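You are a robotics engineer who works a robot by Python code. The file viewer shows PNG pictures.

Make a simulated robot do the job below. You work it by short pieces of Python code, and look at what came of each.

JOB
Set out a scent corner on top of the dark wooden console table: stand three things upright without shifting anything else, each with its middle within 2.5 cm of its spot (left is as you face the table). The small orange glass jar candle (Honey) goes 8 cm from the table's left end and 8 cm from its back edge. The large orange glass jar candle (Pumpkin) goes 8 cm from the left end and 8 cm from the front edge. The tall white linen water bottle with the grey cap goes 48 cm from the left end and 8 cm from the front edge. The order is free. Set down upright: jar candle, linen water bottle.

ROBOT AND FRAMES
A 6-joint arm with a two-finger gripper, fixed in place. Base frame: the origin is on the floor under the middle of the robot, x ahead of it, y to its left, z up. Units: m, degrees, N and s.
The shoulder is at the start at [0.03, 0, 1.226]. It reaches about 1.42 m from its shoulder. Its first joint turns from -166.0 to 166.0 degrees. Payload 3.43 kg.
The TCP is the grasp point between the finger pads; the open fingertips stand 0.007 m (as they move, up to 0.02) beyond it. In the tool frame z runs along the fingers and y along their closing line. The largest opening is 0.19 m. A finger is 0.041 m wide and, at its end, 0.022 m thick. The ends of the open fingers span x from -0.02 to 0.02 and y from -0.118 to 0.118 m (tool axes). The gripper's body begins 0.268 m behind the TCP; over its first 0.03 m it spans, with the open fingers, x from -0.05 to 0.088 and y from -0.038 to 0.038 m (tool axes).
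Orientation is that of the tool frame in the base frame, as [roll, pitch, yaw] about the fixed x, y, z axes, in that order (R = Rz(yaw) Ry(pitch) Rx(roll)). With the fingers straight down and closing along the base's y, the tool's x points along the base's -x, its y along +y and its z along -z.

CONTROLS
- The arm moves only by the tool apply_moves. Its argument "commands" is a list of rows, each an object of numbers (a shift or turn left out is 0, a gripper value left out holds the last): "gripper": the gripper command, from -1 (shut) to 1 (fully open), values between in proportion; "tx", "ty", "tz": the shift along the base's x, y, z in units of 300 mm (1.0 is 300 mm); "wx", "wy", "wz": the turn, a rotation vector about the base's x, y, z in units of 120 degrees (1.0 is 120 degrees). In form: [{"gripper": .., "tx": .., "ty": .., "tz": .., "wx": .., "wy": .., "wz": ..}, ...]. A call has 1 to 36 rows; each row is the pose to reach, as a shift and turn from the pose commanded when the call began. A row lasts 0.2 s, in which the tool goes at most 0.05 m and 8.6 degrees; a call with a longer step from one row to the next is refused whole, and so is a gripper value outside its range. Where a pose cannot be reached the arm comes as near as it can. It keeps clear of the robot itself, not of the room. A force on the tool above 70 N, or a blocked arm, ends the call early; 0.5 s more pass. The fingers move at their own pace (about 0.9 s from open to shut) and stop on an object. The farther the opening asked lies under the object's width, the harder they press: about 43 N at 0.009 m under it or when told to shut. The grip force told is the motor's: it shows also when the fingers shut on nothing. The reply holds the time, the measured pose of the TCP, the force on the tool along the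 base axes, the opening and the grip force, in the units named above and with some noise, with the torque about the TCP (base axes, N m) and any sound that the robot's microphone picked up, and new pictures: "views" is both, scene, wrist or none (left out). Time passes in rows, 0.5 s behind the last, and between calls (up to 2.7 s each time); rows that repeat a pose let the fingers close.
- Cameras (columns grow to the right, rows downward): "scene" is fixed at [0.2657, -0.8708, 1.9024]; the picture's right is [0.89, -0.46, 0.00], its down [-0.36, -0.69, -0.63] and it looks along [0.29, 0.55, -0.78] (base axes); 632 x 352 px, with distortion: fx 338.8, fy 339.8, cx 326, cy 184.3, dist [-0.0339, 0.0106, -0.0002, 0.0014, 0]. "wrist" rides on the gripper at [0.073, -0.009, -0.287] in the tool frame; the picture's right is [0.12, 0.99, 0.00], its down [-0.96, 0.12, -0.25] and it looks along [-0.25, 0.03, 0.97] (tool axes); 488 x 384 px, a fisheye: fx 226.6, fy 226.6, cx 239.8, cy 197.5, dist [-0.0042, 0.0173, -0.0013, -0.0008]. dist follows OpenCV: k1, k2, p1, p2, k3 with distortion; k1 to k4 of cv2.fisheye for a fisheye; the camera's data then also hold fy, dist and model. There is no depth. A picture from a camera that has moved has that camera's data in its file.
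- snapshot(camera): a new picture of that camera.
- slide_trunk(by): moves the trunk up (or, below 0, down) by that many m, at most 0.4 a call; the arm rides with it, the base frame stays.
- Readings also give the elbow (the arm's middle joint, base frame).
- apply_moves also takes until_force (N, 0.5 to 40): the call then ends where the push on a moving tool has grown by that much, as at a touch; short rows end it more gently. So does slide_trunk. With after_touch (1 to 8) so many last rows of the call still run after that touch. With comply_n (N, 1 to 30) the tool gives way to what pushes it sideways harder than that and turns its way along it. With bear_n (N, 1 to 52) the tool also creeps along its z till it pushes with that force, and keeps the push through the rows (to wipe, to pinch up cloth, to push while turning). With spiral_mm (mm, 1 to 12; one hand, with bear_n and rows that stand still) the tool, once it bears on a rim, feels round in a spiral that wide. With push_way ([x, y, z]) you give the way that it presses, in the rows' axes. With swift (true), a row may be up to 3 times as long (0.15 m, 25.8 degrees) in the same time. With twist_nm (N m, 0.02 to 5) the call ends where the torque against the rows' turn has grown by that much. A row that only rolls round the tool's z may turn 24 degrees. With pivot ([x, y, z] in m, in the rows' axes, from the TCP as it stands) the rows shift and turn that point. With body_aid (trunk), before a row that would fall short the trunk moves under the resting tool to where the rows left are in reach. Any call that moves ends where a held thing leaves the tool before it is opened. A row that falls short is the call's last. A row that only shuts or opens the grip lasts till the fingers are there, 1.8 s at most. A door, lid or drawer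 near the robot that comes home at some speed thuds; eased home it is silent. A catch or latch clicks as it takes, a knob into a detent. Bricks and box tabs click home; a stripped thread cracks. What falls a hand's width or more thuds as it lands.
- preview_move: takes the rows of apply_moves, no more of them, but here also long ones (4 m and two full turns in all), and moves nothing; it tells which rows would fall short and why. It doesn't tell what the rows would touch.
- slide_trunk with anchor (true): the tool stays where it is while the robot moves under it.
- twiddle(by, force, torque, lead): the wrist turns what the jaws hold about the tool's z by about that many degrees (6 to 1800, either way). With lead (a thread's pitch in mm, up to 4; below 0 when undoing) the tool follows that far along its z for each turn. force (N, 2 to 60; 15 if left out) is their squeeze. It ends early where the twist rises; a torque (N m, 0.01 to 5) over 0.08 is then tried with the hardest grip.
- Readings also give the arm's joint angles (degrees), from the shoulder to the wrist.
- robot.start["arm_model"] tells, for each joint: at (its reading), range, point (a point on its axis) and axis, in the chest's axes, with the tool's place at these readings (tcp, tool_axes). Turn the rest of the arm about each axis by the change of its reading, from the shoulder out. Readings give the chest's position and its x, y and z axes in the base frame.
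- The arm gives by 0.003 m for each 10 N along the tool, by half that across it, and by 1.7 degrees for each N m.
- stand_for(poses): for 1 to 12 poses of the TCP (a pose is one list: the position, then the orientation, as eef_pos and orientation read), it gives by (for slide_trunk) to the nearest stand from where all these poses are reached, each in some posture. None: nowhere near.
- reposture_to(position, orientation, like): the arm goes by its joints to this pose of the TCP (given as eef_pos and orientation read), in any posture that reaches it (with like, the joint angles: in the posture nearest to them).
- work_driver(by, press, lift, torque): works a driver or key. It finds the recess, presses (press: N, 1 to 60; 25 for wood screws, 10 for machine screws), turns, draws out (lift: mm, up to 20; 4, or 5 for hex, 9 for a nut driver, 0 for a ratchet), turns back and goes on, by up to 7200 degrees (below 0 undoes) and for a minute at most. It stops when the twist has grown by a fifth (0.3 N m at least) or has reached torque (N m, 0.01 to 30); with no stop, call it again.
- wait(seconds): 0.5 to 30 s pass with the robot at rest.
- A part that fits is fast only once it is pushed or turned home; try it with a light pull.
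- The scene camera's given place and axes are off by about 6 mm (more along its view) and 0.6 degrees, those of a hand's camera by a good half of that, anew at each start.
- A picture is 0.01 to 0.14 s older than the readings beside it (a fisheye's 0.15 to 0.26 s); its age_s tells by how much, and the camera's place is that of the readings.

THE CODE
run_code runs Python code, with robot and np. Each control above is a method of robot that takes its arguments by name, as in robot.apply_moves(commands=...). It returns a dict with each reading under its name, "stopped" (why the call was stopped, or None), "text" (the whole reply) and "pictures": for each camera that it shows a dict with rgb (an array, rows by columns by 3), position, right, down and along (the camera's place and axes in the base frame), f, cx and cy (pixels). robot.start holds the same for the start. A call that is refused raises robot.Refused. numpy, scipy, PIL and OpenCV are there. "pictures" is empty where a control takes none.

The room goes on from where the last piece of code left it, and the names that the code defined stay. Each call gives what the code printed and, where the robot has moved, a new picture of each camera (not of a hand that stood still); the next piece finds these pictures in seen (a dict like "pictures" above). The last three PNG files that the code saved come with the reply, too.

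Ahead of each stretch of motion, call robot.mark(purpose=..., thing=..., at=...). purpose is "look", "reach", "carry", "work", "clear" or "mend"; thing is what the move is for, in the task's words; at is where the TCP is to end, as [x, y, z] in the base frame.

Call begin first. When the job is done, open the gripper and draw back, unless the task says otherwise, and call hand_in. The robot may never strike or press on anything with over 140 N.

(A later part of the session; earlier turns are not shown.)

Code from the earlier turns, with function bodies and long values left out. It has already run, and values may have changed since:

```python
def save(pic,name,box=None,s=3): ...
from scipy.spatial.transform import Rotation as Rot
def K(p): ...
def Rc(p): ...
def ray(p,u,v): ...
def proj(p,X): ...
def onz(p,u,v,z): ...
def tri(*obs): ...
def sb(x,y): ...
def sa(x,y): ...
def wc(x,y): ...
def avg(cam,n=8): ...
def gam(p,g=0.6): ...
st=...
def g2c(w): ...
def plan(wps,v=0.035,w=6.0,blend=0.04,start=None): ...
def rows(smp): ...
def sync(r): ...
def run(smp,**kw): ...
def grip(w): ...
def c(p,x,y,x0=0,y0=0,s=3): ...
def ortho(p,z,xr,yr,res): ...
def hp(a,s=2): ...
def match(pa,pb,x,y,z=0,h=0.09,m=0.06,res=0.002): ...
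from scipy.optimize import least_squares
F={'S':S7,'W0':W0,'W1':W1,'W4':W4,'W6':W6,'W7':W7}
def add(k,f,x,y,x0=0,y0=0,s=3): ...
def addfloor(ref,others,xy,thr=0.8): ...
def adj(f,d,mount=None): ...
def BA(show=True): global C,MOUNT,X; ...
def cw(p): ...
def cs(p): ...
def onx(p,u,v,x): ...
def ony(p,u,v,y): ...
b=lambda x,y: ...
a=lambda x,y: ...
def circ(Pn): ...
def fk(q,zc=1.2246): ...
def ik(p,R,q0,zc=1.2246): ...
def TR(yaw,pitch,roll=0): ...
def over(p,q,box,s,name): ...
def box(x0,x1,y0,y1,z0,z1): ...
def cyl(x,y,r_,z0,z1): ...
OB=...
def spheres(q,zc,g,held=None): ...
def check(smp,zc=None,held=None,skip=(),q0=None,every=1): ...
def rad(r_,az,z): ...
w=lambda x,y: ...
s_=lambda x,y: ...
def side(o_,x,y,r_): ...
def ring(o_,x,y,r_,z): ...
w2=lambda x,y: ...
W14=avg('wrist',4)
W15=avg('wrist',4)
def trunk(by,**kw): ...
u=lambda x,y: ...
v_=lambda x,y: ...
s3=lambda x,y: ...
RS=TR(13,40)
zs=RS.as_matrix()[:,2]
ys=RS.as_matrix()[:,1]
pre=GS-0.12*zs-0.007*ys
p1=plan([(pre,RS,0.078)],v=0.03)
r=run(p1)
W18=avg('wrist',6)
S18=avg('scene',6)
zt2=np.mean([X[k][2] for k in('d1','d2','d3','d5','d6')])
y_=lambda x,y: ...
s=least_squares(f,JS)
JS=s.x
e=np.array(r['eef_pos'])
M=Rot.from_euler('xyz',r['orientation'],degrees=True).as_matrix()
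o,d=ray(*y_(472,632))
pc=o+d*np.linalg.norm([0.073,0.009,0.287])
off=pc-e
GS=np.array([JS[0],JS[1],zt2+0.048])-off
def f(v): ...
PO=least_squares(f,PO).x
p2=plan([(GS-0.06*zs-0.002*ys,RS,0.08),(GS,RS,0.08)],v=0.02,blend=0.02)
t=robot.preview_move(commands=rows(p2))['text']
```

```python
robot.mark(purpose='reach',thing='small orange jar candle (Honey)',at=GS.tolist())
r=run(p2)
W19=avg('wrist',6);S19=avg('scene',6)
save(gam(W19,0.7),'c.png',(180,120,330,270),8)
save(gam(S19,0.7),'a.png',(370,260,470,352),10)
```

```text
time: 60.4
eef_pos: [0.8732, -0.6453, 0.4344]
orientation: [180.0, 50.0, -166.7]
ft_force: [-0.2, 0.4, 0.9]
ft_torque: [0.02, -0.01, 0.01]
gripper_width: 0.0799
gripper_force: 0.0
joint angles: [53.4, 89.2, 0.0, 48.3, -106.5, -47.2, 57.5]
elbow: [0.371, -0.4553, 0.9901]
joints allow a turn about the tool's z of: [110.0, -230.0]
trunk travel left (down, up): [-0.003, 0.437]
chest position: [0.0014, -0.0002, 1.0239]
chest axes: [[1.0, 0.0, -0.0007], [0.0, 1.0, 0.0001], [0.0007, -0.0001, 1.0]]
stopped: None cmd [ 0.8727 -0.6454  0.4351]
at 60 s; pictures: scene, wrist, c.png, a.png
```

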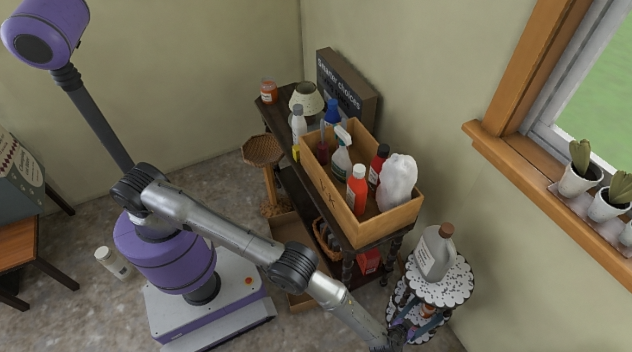

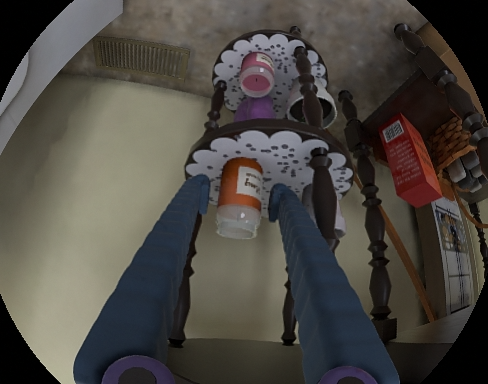

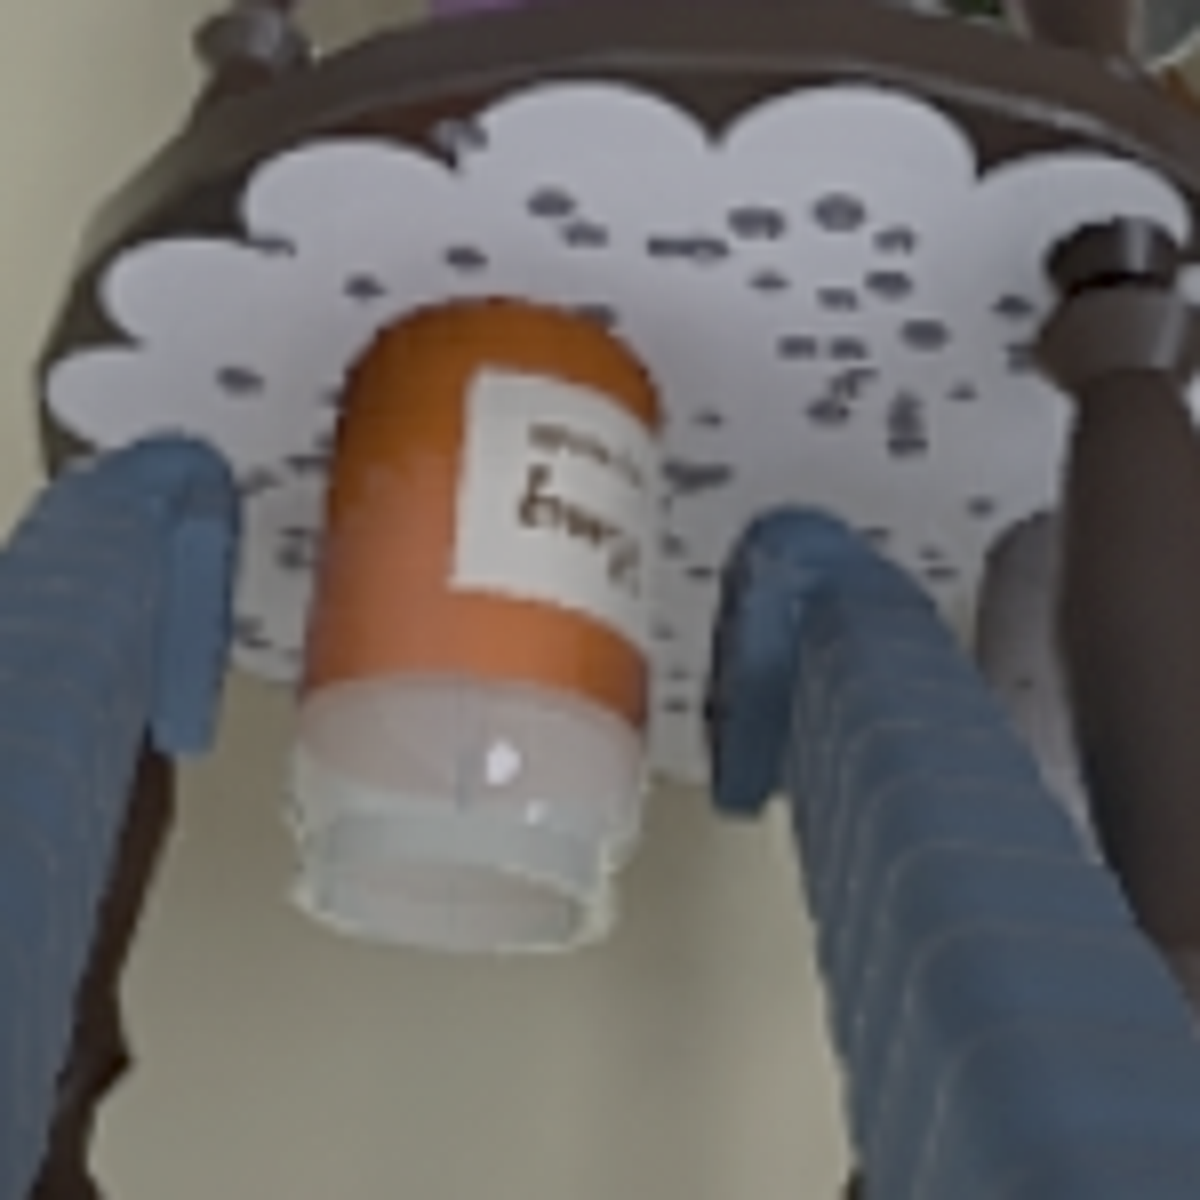

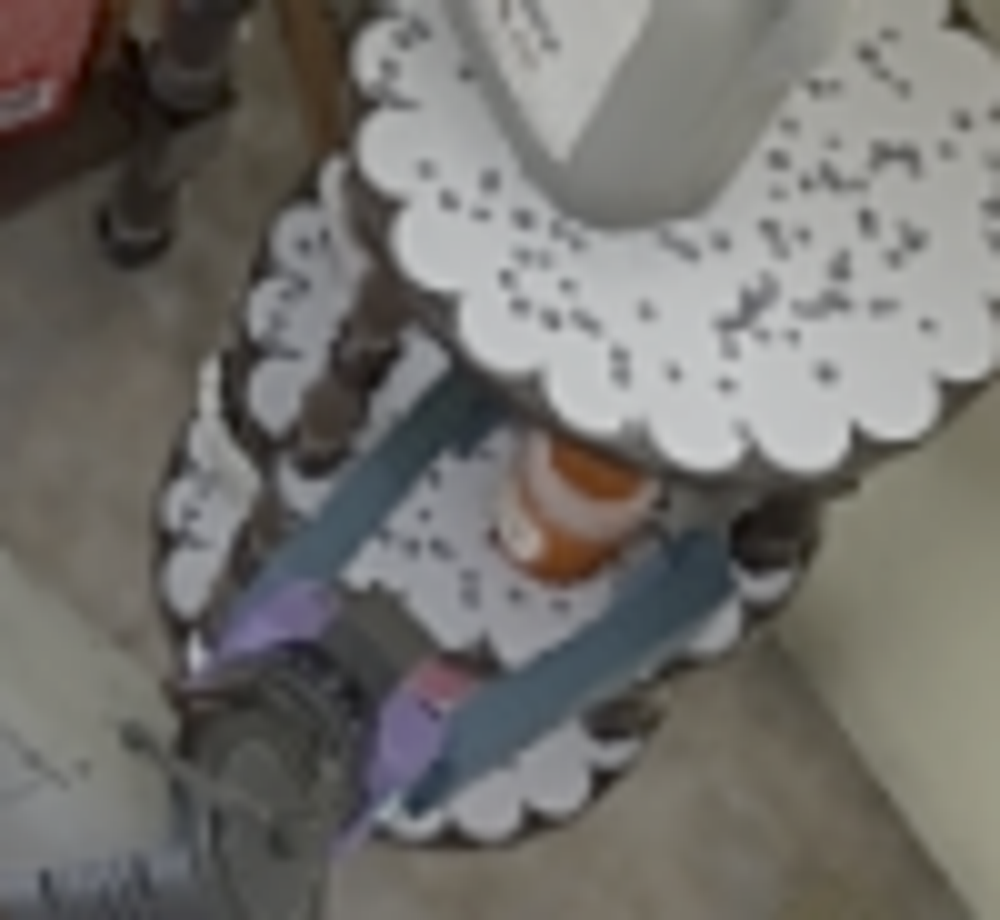

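```python
p=st['p']+0.001*ys
r=run([(p,RS,0.066),(p,RS,0.0)])
zS0=r['eef_pos'][2]
W20=avg('wrist',6);save(gam(W20,0.7),'c.png',(180,120,330,270),8)
ex=plan([(p+[0,0,0.02]-0.005*zs,RS,0),(p+[0,0,0.015]-0.28*zs-0.012*ys,RS,0)],v=0.028,blend=0.012)
q=check(ex,held=(np.zeros(3),0.04,0.057));print(robot.preview_move(commands=rows(ex))['text'])
s1=dict(p=ex[-1][0]+[0,0,0.24],R=RS,g=0)
wps=[([0.59,-0.58,0.94],TR(20,40),0),([0.56,-0.36,1.02],TR(33,40),0),([0.575,0.03,1.07],TR(60,40),0),([0.59,0.37,1.05],TR(68,40),0),([0.75,0.56,1.01],TR(48,40),0),([0.868,0.614,0.91],TR(33,40),0),([0.868,0.614,0.825],TR(33,40),0)]
car=plan(wps,v=0.048,w=7,blend=0.05,start=s1);print(len(car))
OB['chest']=cyl(.02,0,.175,.74,1.10)
check(car,zc=1.024+0.24,q0=q,held=(np.zeros(3),0.05,0.057),every=2)
```

```text
time: 61.6
eef_pos: [0.8727, -0.6433, 0.4322]
orientation: [179.7, 49.8, -167.1]
ft_force: [-0.7, -0.9, -0.4]
ft_torque: [0.01, -0.01, 0.05]
gripper_width: 0.0555
gripper_force: 43.0
joint angles: [53.4, 89.3, 0.0, 48.0, -107.1, -47.3, 58.3]
elbow: [0.3715, -0.4592, 0.9879]
joints allow a turn about the tool's z of: [110.0, -230.0]
trunk travel left (down, up): [-0.003, 0.437]
chest position: [0.0016, -0.0003, 1.0238]
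chest axes: [[1.0, 0.0, -0.0009], [0.0, 1.0, 0.0002], [0.0009, -0.0002, 1.0]]
stopped: None cmd [ 0.8725 -0.6444  0.4351]
0 [ 0.871 -0.645  0.444] [  53.   88.   50. -106.  -47.   57.]  [(0.012, 'tier2', 'held'), (0.026, 'post1', 'finger')]
1 [ 0.865 -0.646  0.46 ] [  54.   86.   53. -106.  -47.   56.]  [(0.026, 'post1', 'finger'), (0.028, 'tier2', 'held')]
2 [ 0.846 -0.652  0.477] [  55.   84.   56. -105.  -47.   54.]  [(0.026, 'post1', 'finger'), (0.045, 'tier2', 'held')]
3 [ 0.826 -0.658  0.494] [  56.   81.   60. -105.  -48.   53.]  [(0.026, 'post1', 'finger'), (0.054, 'tier3', 'finger')]
4 [ 0.806 -0.663  0.511] [  58.   79.   62. -105.  -49.   51.]  [(0.026, 'post1', 'finger'), (0.054, 'tier3', 'finger')]
5 [ 0.786 -0.669  0.528] [  59.   77.   65. -106.  -49.   50.]  [(0.032, 'post1', 'finger'), (0.055, 'tier3', 'finger')]
6 [ 0.766 -0.675  0.545] [  60.   75.   67. -106.  -50.   50.]  [(0.043, 'post1', 'finger'), (0.054, 'tier3', 'held')]
7 [ 0.746 -0.681  0.562] [  62.   74.   69. -107.  -51.   49.]  [(0.043, 'tier3', 'held'), (0.058, 'post1', 'finger')]
8 [ 0.726 -0.687  0.579] [  63.   72.   71. -108.  -51.   49.]  [(0.041, 'tier3', 'held'), (0.075, 'post1', 'finger')]
9 [ 0.706 -0.693  0.596] [  64.   70.   73. -109.  -52.   48.]  [(0.047, 'tier3', 'held'), (0.093, 'post1', 'finger')]
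10 [ 0.686 -0.698  0.613] [  66.   68.   74. -110.  -53.   48.]  [(0.06, 'tier3', 'held'), (0.097, 'washer', 'wrist')]
11 [ 0.673 -0.702  0.624] [  67.   67.   75. -111.  -54.   48.]  [(0.071, 'tier3', 'held'), (0.093, 'washer', 'wrist')]
12 [ 0.666 -0.704  0.63 ] [  67.   67.   75. -111.  -54.   49.]  [(0.077, 'tier3', 'held'), (0.091, 'washer', 'wrist')]
every row is in reach
37
0 [ 0.659 -0.692  0.877] [  67.   66.   78. -111.  -54.   47.]  [(0.126, 'jug', 'held'), (0.145, 'washer', 'cam')]
2 [ 0.622 -0.633  0.91 ] [  68.   59.   88. -111.  -55.   41.]  [(0.137, 'jug', 'held'), (0.185, 'crate', 'finger')]
4 [ 0.588 -0.556  0.948] [  69.   53.   99. -111.  -55.   35.]  [(0.124, 'crate', 'held'), (0.14, 'stuff', 'held')]
6 [ 0.575 -0.47   0.98 ] [  67.   47.  109. -112.  -55.   30.]  [(0.074, 'crate', 'held'), (0.082, 'stuff', 'held')]
8 [ 0.564 -0.383  1.011] [  64.   42.  117. -112.  -55.   26.]  [(0.066, 'stuff', 'held'), (0.08, 'crate', 'held')]
10 [ 0.563 -0.292  1.029] [  60.   38.  124. -112.  -55.   23.]  [(0.067, 'stuff', 'held'), (0.096, 'crate', 'held')]
12 [ 0.566 -0.199  1.041] [  54.   35.  130. -110.  -54.   20.]  [(0.064, 'stuff', 'held'), (0.104, 'crate', 'held')]
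14 [ 0.57  -0.107  1.052] [  46.   32.  134. -108.  -53.   18.]  [(0.061, 'stuff', 'held'), (0.113, 'crate', 'held')]
16 [ 0.573 -0.014  1.064] [  37.   30.  137. -105.  -52.   17.]  [(0.059, 'stuff', 'held'), (0.123, 'crate', 'held')]
18 [0.577 0.078 1.067] [ 27.  28. 140. -98. -51.  15.]  [(0.056, 'stuff', 'held'), (0.124, 'crate', 'held')]
20 [0.581 0.171 1.062] [ 15.  28. 142. -87. -49.  12.]  [(0.071, 'stuff', 'finger'), (0.081, 'cap', 'held')]
22 [0.585 0.264 1.056] [  3.  29. 142. -76. -47.  11.]  [(0.079, 'cap', 'held'), (0.104, 'bottle', 'held')]
24 [0.594 0.355 1.05 ] [ -8.  31. 140. -66. -46.  11.]  [(0.122, 'cap', 'held'), (0.126, 'lamp2', 'held')]
26 [0.641 0.431 1.037] [-18.  34. 135. -52. -42.  12.]  [(0.097, 'lamp2', 'held'), (0.128, 'lamp', 'held')]
28 [0.701 0.501 1.022] [-27.  37. 127. -36. -37.  12.]  [(0.091, 'lamp2', 'held'), (0.118, 'lamp', 'held')]
30 [0.762 0.562 0.997] [-33.  43. 117. -21. -31.   9.]  [(0.09, 'pumpkin', 'held'), (0.111, 'lamp2', 'held')]
32 [0.828 0.596 0.944] [-36.  51. 106.  -3. -27.   2.]  [(0.075, 'pumpkin', 'held'), (0.108, 'lamp2', 'finger')]
34 [0.868 0.614 0.871] [-38.  59.  98.   8. -27.  -4.]  [(0.066, 'pumpkin', 'finger'), (0.072, 'tv', 'held')]
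36 [0.868 0.614 0.825] [-38.  64.  96.   7. -30.  -3.]  [(0.037, 'pumpkin', 'finger'), (0.039, 'top', 'held')]
at 62 s; pictures: scene, wrist, c.png
```

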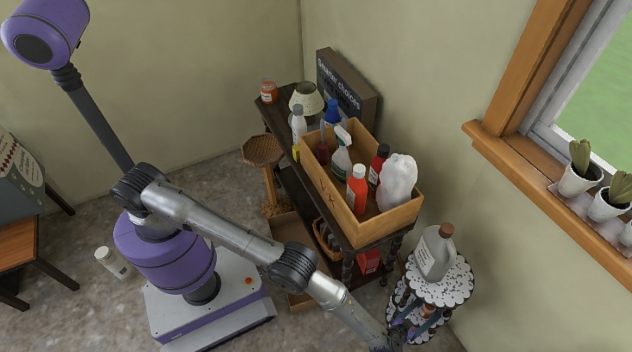

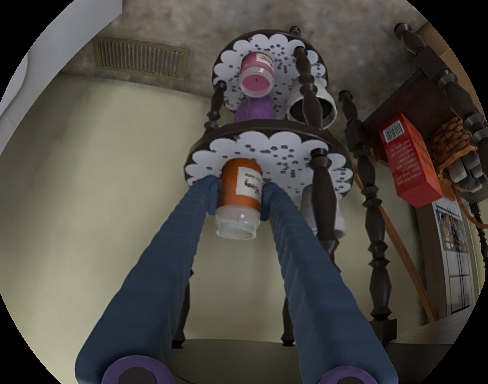

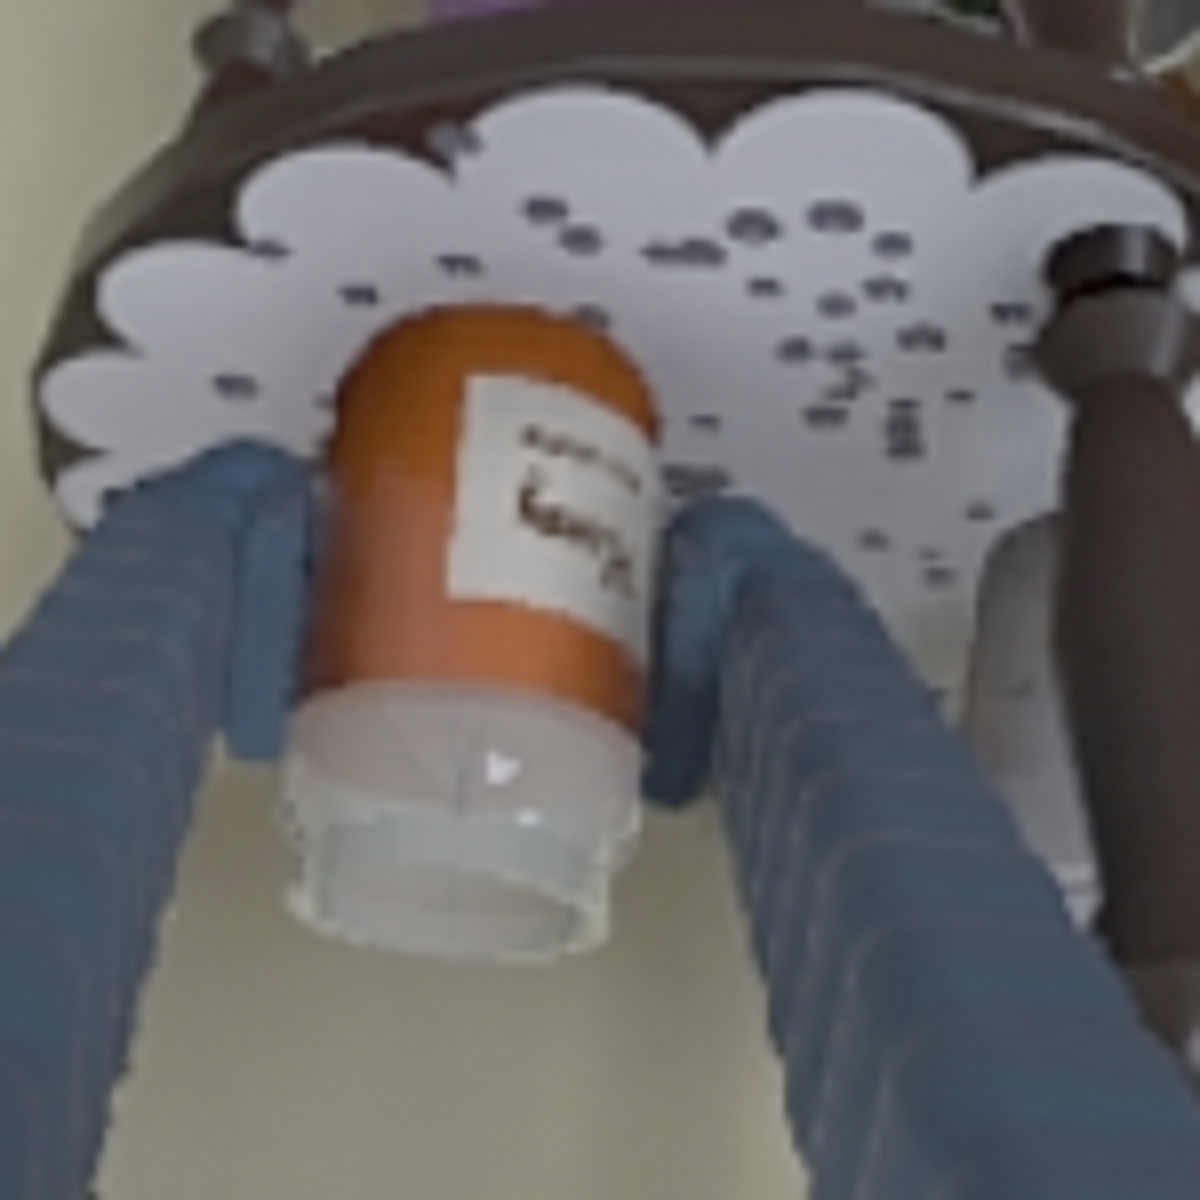

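```python
robot.mark(purpose='carry',thing='small orange jar candle (Honey)',at=[0.868,0.614,0.78])
ex=plan([(p+[0,0,0.02]-0.005*zs,RS,0),(p+[0,0,-0.02]-0.28*zs-0.012*ys,RS,0)],v=0.028,blend=0.012)
r=run(ex)
if not r['stopped'] and r['gripper_width']>0.05:
    r=trunk(0.26)
W21=avg('wrist',4);save(gam(W21,0.7),'c.png',(180,120,330,270),8)
for yaw in (36,40,44,48,52):
    print(yaw,end=' ');check([(np.array([0.868,0.614,0.778]),TR(yaw,40),0.082)],q0=[-38,64,0,96,7,-30,-3],skip=('top','apron'))
```

```text
time: 64.4
eef_pos: [0.6656, -0.7031, 0.5934]
orientation: [179.7, 49.9, -167.0]
ft_force: [0.3, -0.3, -2.6]
ft_torque: [0.0, -0.01, 0.02]
gripper_width: 0.0555
gripper_force: 42.6
joint angles: [67.2, 69.8, 0.0, 73.5, -110.7, -53.8, 47.2]
elbow: [0.2426, -0.5078, 1.1798]
joints allow a turn about the tool's z of: [120.0, -220.0]
trunk travel left (down, up): [-0.003, 0.437]
chest position: [0.0013, -0.0003, 1.0238]
chest axes: [[1.0, 0.0, -0.0006], [0.0, 1.0, 0.0002], [0.0006, -0.0002, 1.0]]
stopped: None cmd [ 0.6662 -0.7043  0.5951]
time: 68.1
eef_pos: [0.6676, -0.705, 0.8529]
orientation: [179.8, 49.9, -167.0]
ft_force: [-0.6, 0.2, -2.2]
ft_torque: [-0.02, 0.0, 0.01]
gripper_width: 0.0555
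gripper_force: 42.7
joint angles: [67.1, 69.7, 0.0, 73.5, -110.6, -53.7, 47.3]
elbow: [0.2417, -0.5076, 1.4386]
trunk travel left (down, up): [-0.263, 0.177]
chest position: [0.0009, 0.0005, 1.2829]
chest axes: [[1.0, 0.0, -0.0006], [0.0, 1.0, 0.0002], [0.0006, -0.0002, 1.0]] None
cmd [ 0.6662 -0.7043  0.8542]
36 0 [0.868 0.614 0.778] [-36.  70.  93.   0. -33.  -0.]  [(0.015, 'pumpkin', 'finger'), (0.05, 'lamp', 'finger')]
40 0 [0.868 0.614 0.778] [-35.  70.  93.  -8. -33.   3.]  [(0.023, 'pumpkin', 'finger'), (0.04, 'lamp2', 'body')]
44 0 [0.868 0.614 0.778] [-33.  70.  92. -16. -33.   6.]  [(0.025, 'lamp2', 'body'), (0.027, 'lamp', 'cam')]
48 0 [0.868 0.614 0.778] [-31.  70.  92. -24. -33.  10.]  [(0.011, 'lamp2', 'body'), (0.012, 'lamp', 'cam')]
52 0 [0.868 0.614 0.778] [-30.  70.  90. -33. -33.  14.]  [(-0.002, 'lamp2', 'body'), (0.001, 'lamp', 'cam')]
at 68 s; pictures: scene, wrist, c.png
```

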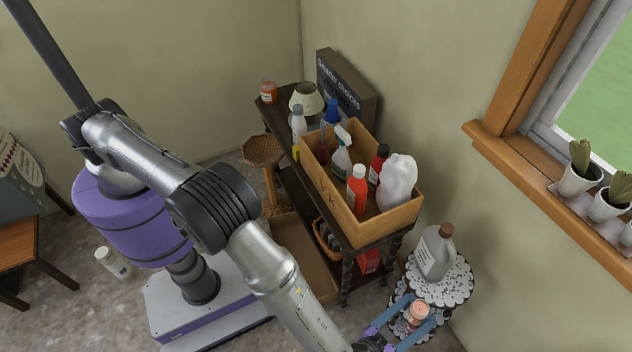

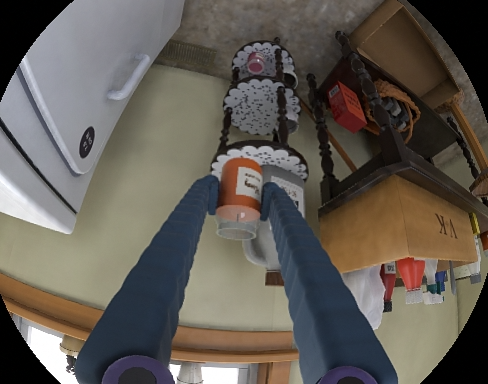

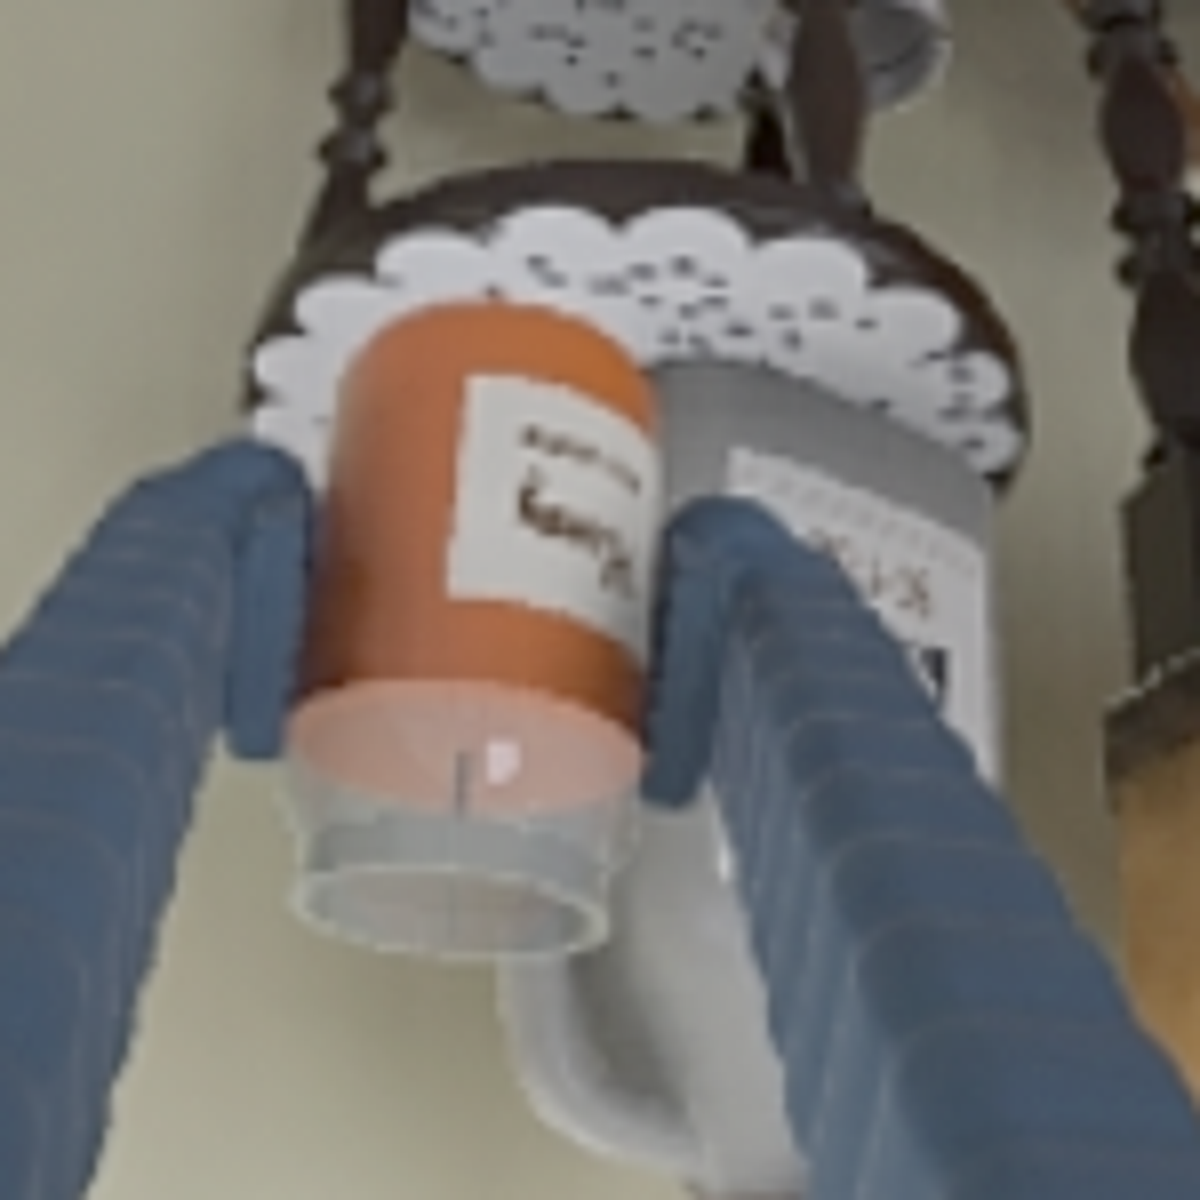

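```python
RP=TR(40,40)
wps=[([0.59,-0.58,0.94],TR(20,40),0),([0.565,-0.36,1.02],TR(33,40),0),([0.58,0.03,1.07],TR(60,40),0),([0.60,0.37,1.05],TR(68,40),0),([0.76,0.55,1.01],TR(50,40),0),([0.868,0.612,0.92],RP,0),([0.868,0.612,0.86],RP,0)]
car=plan(wps,v=0.048,w=7,blend=0.05);print(len(car))
check(car,held=(np.zeros(3),0.057,0.057),every=3)
t=robot.preview_move(commands=rows(car))['text'];print(t);assert 'every row' in t
robot.mark(purpose='carry',thing='small orange jar candle (Honey)',at=[0.868,0.612,0.78])
r=run(car)
W22=avg('wrist',6);S22=avg('scene',4)
save(gam(W22,0.7),'a.png',s=3)
save(gam(S22,0.7),'c.png',(200,30,350,180),7)
```

```text
36
0 [ 0.659 -0.693  0.862] [  67.   68.   76. -110.  -54.   45.]  [(0.119, 'jug', 'held'), (0.141, 'washer', 'cam')]
3 [ 0.604 -0.6    0.925] [  69.   58.   93. -110.  -55.   36.]  [(0.142, 'jug', 'held'), (0.151, 'crate', 'held')]
6 [ 0.578 -0.475  0.978] [  67.   49.  108. -111.  -55.   28.]  [(0.067, 'crate', 'held'), (0.076, 'stuff', 'held')]
9 [ 0.567 -0.342  1.021] [  62.   41.  120. -111.  -54.   23.]  [(0.056, 'stuff', 'held'), (0.08, 'crate', 'held')]
12 [ 0.571 -0.202  1.04 ] [  54.   37.  129. -108.  -53.   17.]  [(0.052, 'stuff', 'held'), (0.095, 'crate', 'held')]
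15 [ 0.576 -0.063  1.058] [  42.   33.  135. -105.  -52.   15.]  [(0.048, 'stuff', 'held'), (0.109, 'crate', 'held')]
18 [0.583 0.077 1.067] [ 27.  31. 140. -96. -50.  12.]  [(0.044, 'stuff', 'held'), (0.115, 'crate', 'held')]
21 [0.591 0.218 1.059] [  9.  31. 142. -79. -48.   8.]  [(0.061, 'cap', 'held'), (0.092, 'bottle', 'held')]
24 [0.604 0.356 1.05 ] [ -8.  33. 139. -65. -46.   9.]  [(0.111, 'cap', 'held'), (0.111, 'lamp2', 'held')]
27 [0.685 0.465 1.029] [-22.  38. 129. -45. -40.  12.]  [(0.074, 'lamp2', 'held'), (0.108, 'lamp', 'held')]
30 [0.778 0.559 0.993] [-31.  46. 115. -26. -32.  11.]  [(0.085, 'pumpkin', 'held'), (0.097, 'lamp2', 'held')]
33 [0.863 0.609 0.904] [-34.  58.  99. -10. -27.   5.]  [(0.07, 'tv', 'held'), (0.08, 'pumpkin', 'held')]
35 [0.868 0.612 0.86 ] [-34.  62.  97.  -9. -29.   4.]  [(0.062, 'pumpkin', 'finger'), (0.065, 'tv', 'held')]
every row is in reach
time: 75.9
eef_pos: [0.8701, 0.6112, 0.8568]
orientation: [179.9, 49.8, -139.8]
ft_force: [0.1, -0.3, -3.4]
ft_torque: [-0.04, 0.04, 0.02]
gripper_width: 0.0555
gripper_force: 42.7
joint angles: [-34.3, 61.9, 0.0, 96.8, -9.7, -28.8, 4.6]
elbow: [0.4627, 0.2942, 1.5114]
joints allow a turn about the tool's z of: [160.0, -170.0]
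trunk travel left (down, up): [-0.263, 0.177]
chest position: [0.0016, 0.0018, 1.2835]
chest axes: [[1.0, 0.0, -0.0011], [0.0, 1.0, -0.0001], [0.0011, 0.0001, 1.0]]
stopped: None cmd [0.868 0.612 0.86 ]
at 76 s; pictures: scene, wrist, a.png, c.png
```

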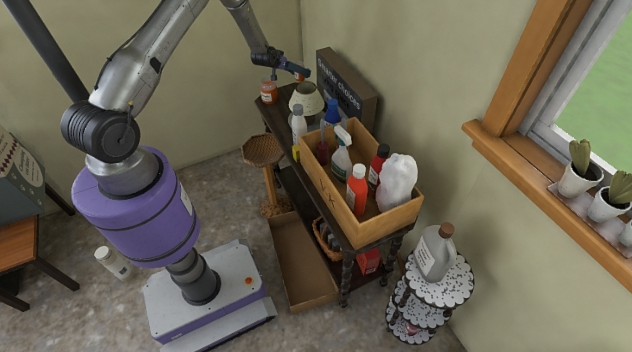

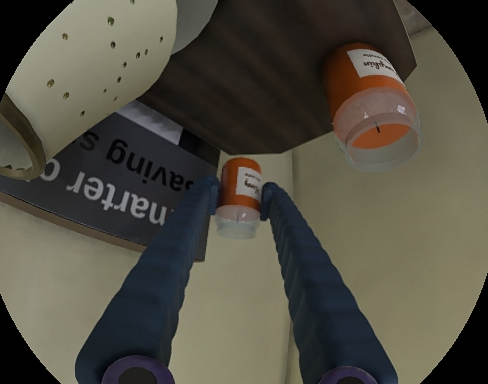

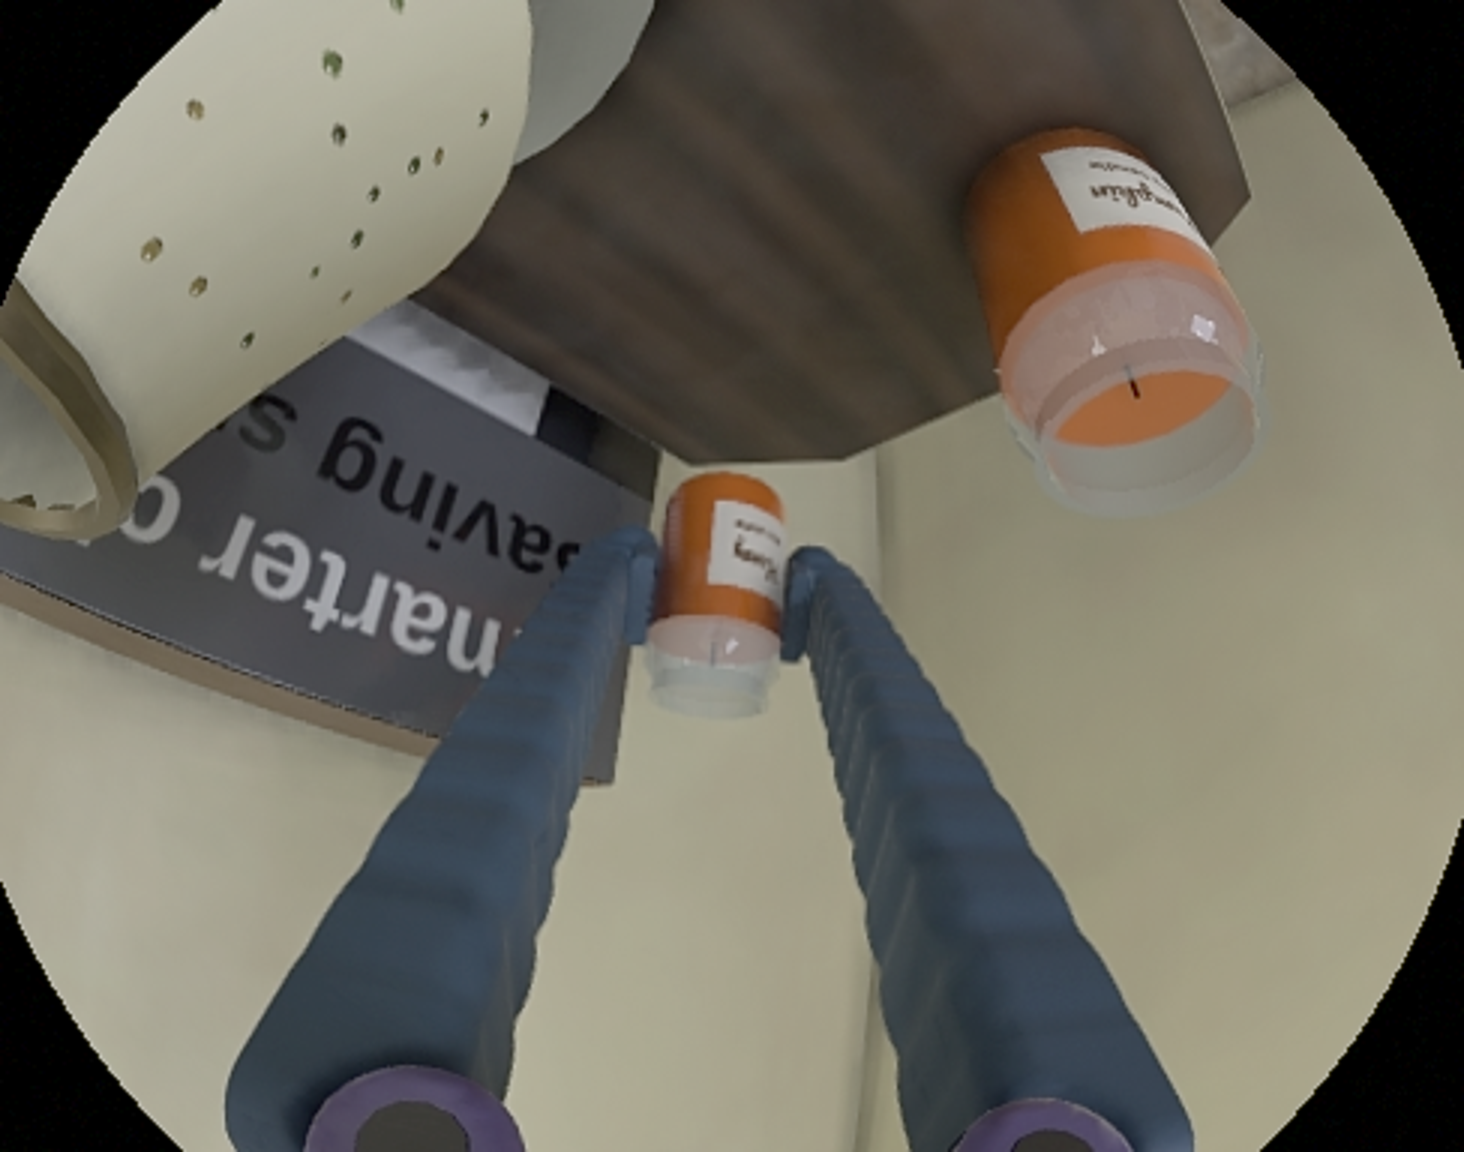

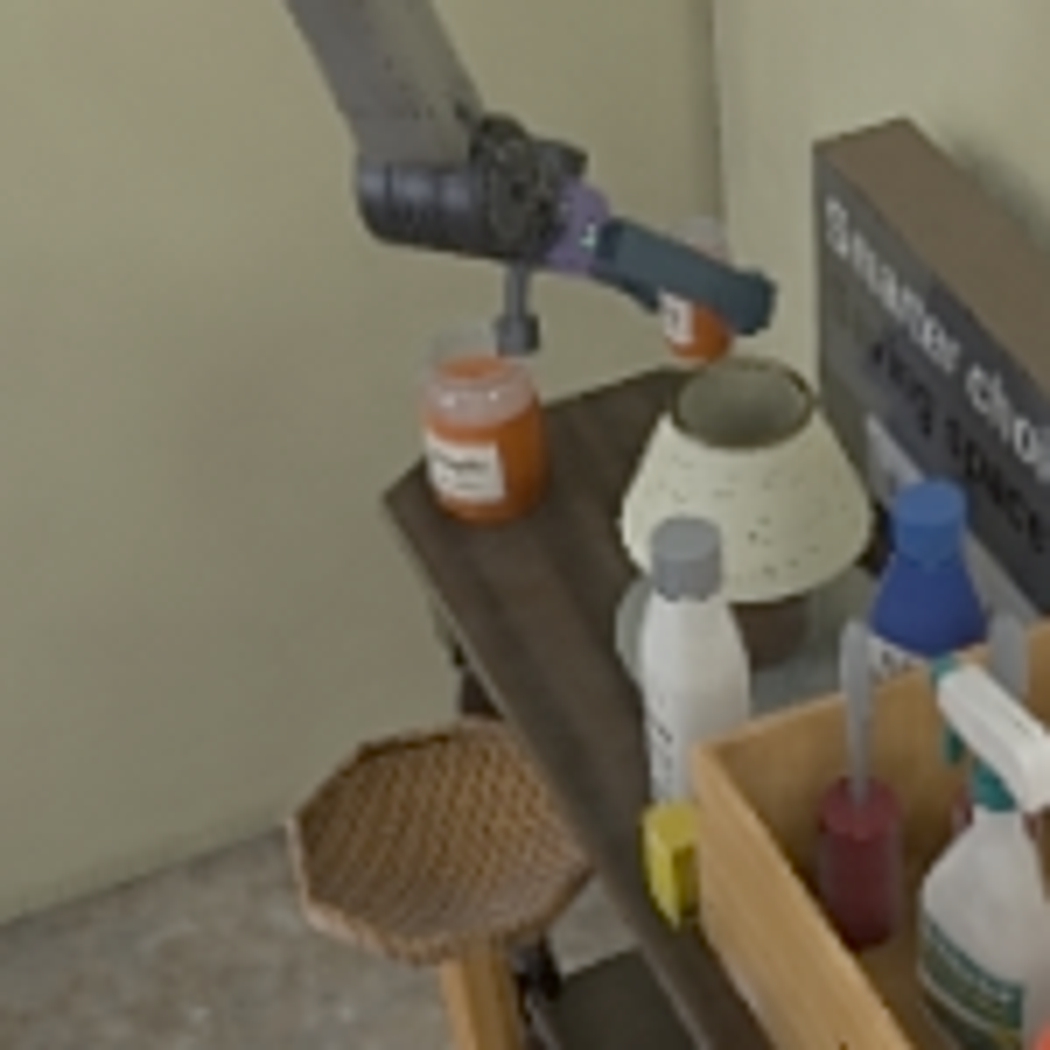

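```python
F['W22']=W22;F['W14']=W14;F['W15']=W15
add('tableFL','W22',1251,196);add('tableBL','W22',692,466);add('tableBL2','W22',842,460);add('boxFL','W22',613,781)
add('tableFL','W14',865,288,160,110,6);add('tableFL','W15',576,304,0,0,2)
BA(False);CS=C['S']
print({k:X[k] for k in('tableFL','tableFL2','tableBL','tableBL2','tableFR')})
e=np.array(r['eef_pos'])
for nm,cam in (('fit',C['W22']),('nominal',W22)):
  o,d=ray(*c(cam,472,632,180,120,8));pc=o+d*0.2963
  print(nm,'pads',pc,'tcp',e)
  for zt in (0.73,0.737):
    print(' ',zt,[onz(*c(cam,*q),zt)[:2].round(3) for q in [(1251,196),(692,466),(842,460),(995,394),(420,303)]],'pumpkin',circ([onz(*c(cam,*q),zt+0.126) for q in [(1035,460),(1120,518),(1215,485),(1258,420),(1215,366),(1130,366),(1065,403)]]))
print('honey rim',[(dz,circ([onz(*c(C['W22'],*q,180,120,8),e[2]+dz) for q in [(292,895),(350,866),(460,862),(570,885),(608,925),(540,958),(440,955),(340,932)]])) for dz in (0.045,0.05,0.055)])
```

```text
mount [-0.0055 -0.0046 -0.0026] [-0.5545 -0.2965  0.2786] scene [-0.0023  0.0112 -0.0071] [-0.2731  0.1053 -0.4786]
{'tableFL': array([0.6067, 0.6412, 0.7318]), 'tableFL2': array([0.6843, 0.6928, 0.7328]), 'tableBL': array([0.9481, 0.6361, 0.7372]), 'tableBL2': array([0.8733, 0.6912, 0.7343]), 'tableFR': array([ 0.6017, -0.3797,  0.7318])}
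fit pads [0.8751 0.6037 0.86  ] tcp [0.8701 0.6112 0.8568]
  0.73 [array([0.606, 0.643]), array([0.955, 0.643]), array([0.876, 0.696]), array([0.771, 0.697]), array([0.954, 0.446])] pumpkin [0.6915 0.6127 0.039 ]
  0.737 [array([0.608, 0.637]), array([0.948, 0.637]), array([0.871, 0.689]), array([0.768, 0.69 ]), array([0.947, 0.446])] pumpkin [0.6906 0.6026 0.0369]
nominal pads [0.8719 0.6114 0.8598] tcp [0.8701 0.6112 0.8568]
  0.73 [array([0.601, 0.649]), array([0.95 , 0.649]), array([0.871, 0.702]), array([0.766, 0.703]), array([0.952, 0.454])] pumpkin [0.6883 0.6205 0.039 ]
  0.737 [array([0.603, 0.643]), array([0.943, 0.643]), array([0.866, 0.695]), array([0.764, 0.695]), array([0.944, 0.453])] pumpkin [0.6875 0.6106 0.037 ]
honey rim [(0.045, array([0.8894, 0.6188, 0.0274])), (0.05, array([0.8764, 0.6072, 0.0257])), (0.055, array([0.8635, 0.5956, 0.0241]))]
at 76 s; pictures: none, as the robot has not moved
```

```python
robot.mark(purpose='carry',thing='small orange jar candle (Honey)',at=[0.865,0.615,0.779])
r=run(plan([([0.865,0.615,0.80],RP,0)],v=0.022))
if not r['stopped']:
    r=run([(np.array([0.865,0.615,z]),RP,0.0) for z in np.arange(0.797,0.762,-0.003)],until_force=3)
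W23=avg('wrist',4);S23=avg('scene',4)
save(gam(W23,0.7),'a.png',s=3)
save(gam(S23,0.7),'c.png',(200,30,350,180),7)
```

```text
time: 77.7
eef_pos: [0.8658, 0.615, 0.7989]
orientation: [179.9, 49.8, -139.8]
ft_force: [0.7, -0.9, -2.2]
ft_torque: [-0.03, -0.02, -0.01]
gripper_width: 0.0555
gripper_force: 42.2
joint angles: [-34.7, 67.2, 0.0, 94.5, -8.2, -31.7, 3.4]
elbow: [0.4766, 0.3105, 1.4647]
joints allow a turn about the tool's z of: [170.0, -170.0]
trunk travel left (down, up): [-0.263, 0.177]
chest position: [0.0017, 0.0018, 1.2834]
chest axes: [[1.0, 0.0, -0.0011], [0.0, 1.0, -0.0002], [0.0011, 0.0002, 1.0]]
stopped: None cmd [0.865 0.615 0.8  ]
time: 80.0
eef_pos: [0.8654, 0.6153, 0.7802]
orientation: [179.9, 49.8, -139.8]
ft_force: [-0.3, 0.6, -1.7]
ft_torque: [0.02, 0.0, 0.01]
gripper_width: 0.0555
gripper_force: 42.3
joint angles: [-34.7, 68.9, 0.0, 93.6, -7.9, -32.5, 3.1]
elbow: [0.4799, 0.3098, 1.4428]
joints allow a turn about the tool's z of: [170.0, -170.0]
trunk travel left (down, up): [-0.261, 0.179]
chest position: [0.0018, 0.0019, 1.2834]
chest axes: [[1.0, 0.0, -0.0012], [0.0, 1.0, -0.0003], [0.0012, 0.0003, 1.0]]
stopped in row 9: the force on the tool changed by as much as was asked; the commanded pose now lies on the row's line, as far along as the tool got
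stopped: stopped in row 9: the force on the tool changed by as much as was asked; the commanded pose now lies on the row's line, as far along as the tool got cmd [0.8654 0.6153 0.7802]
at 80 s; pictures: scene, wrist, a.png, c.png
```

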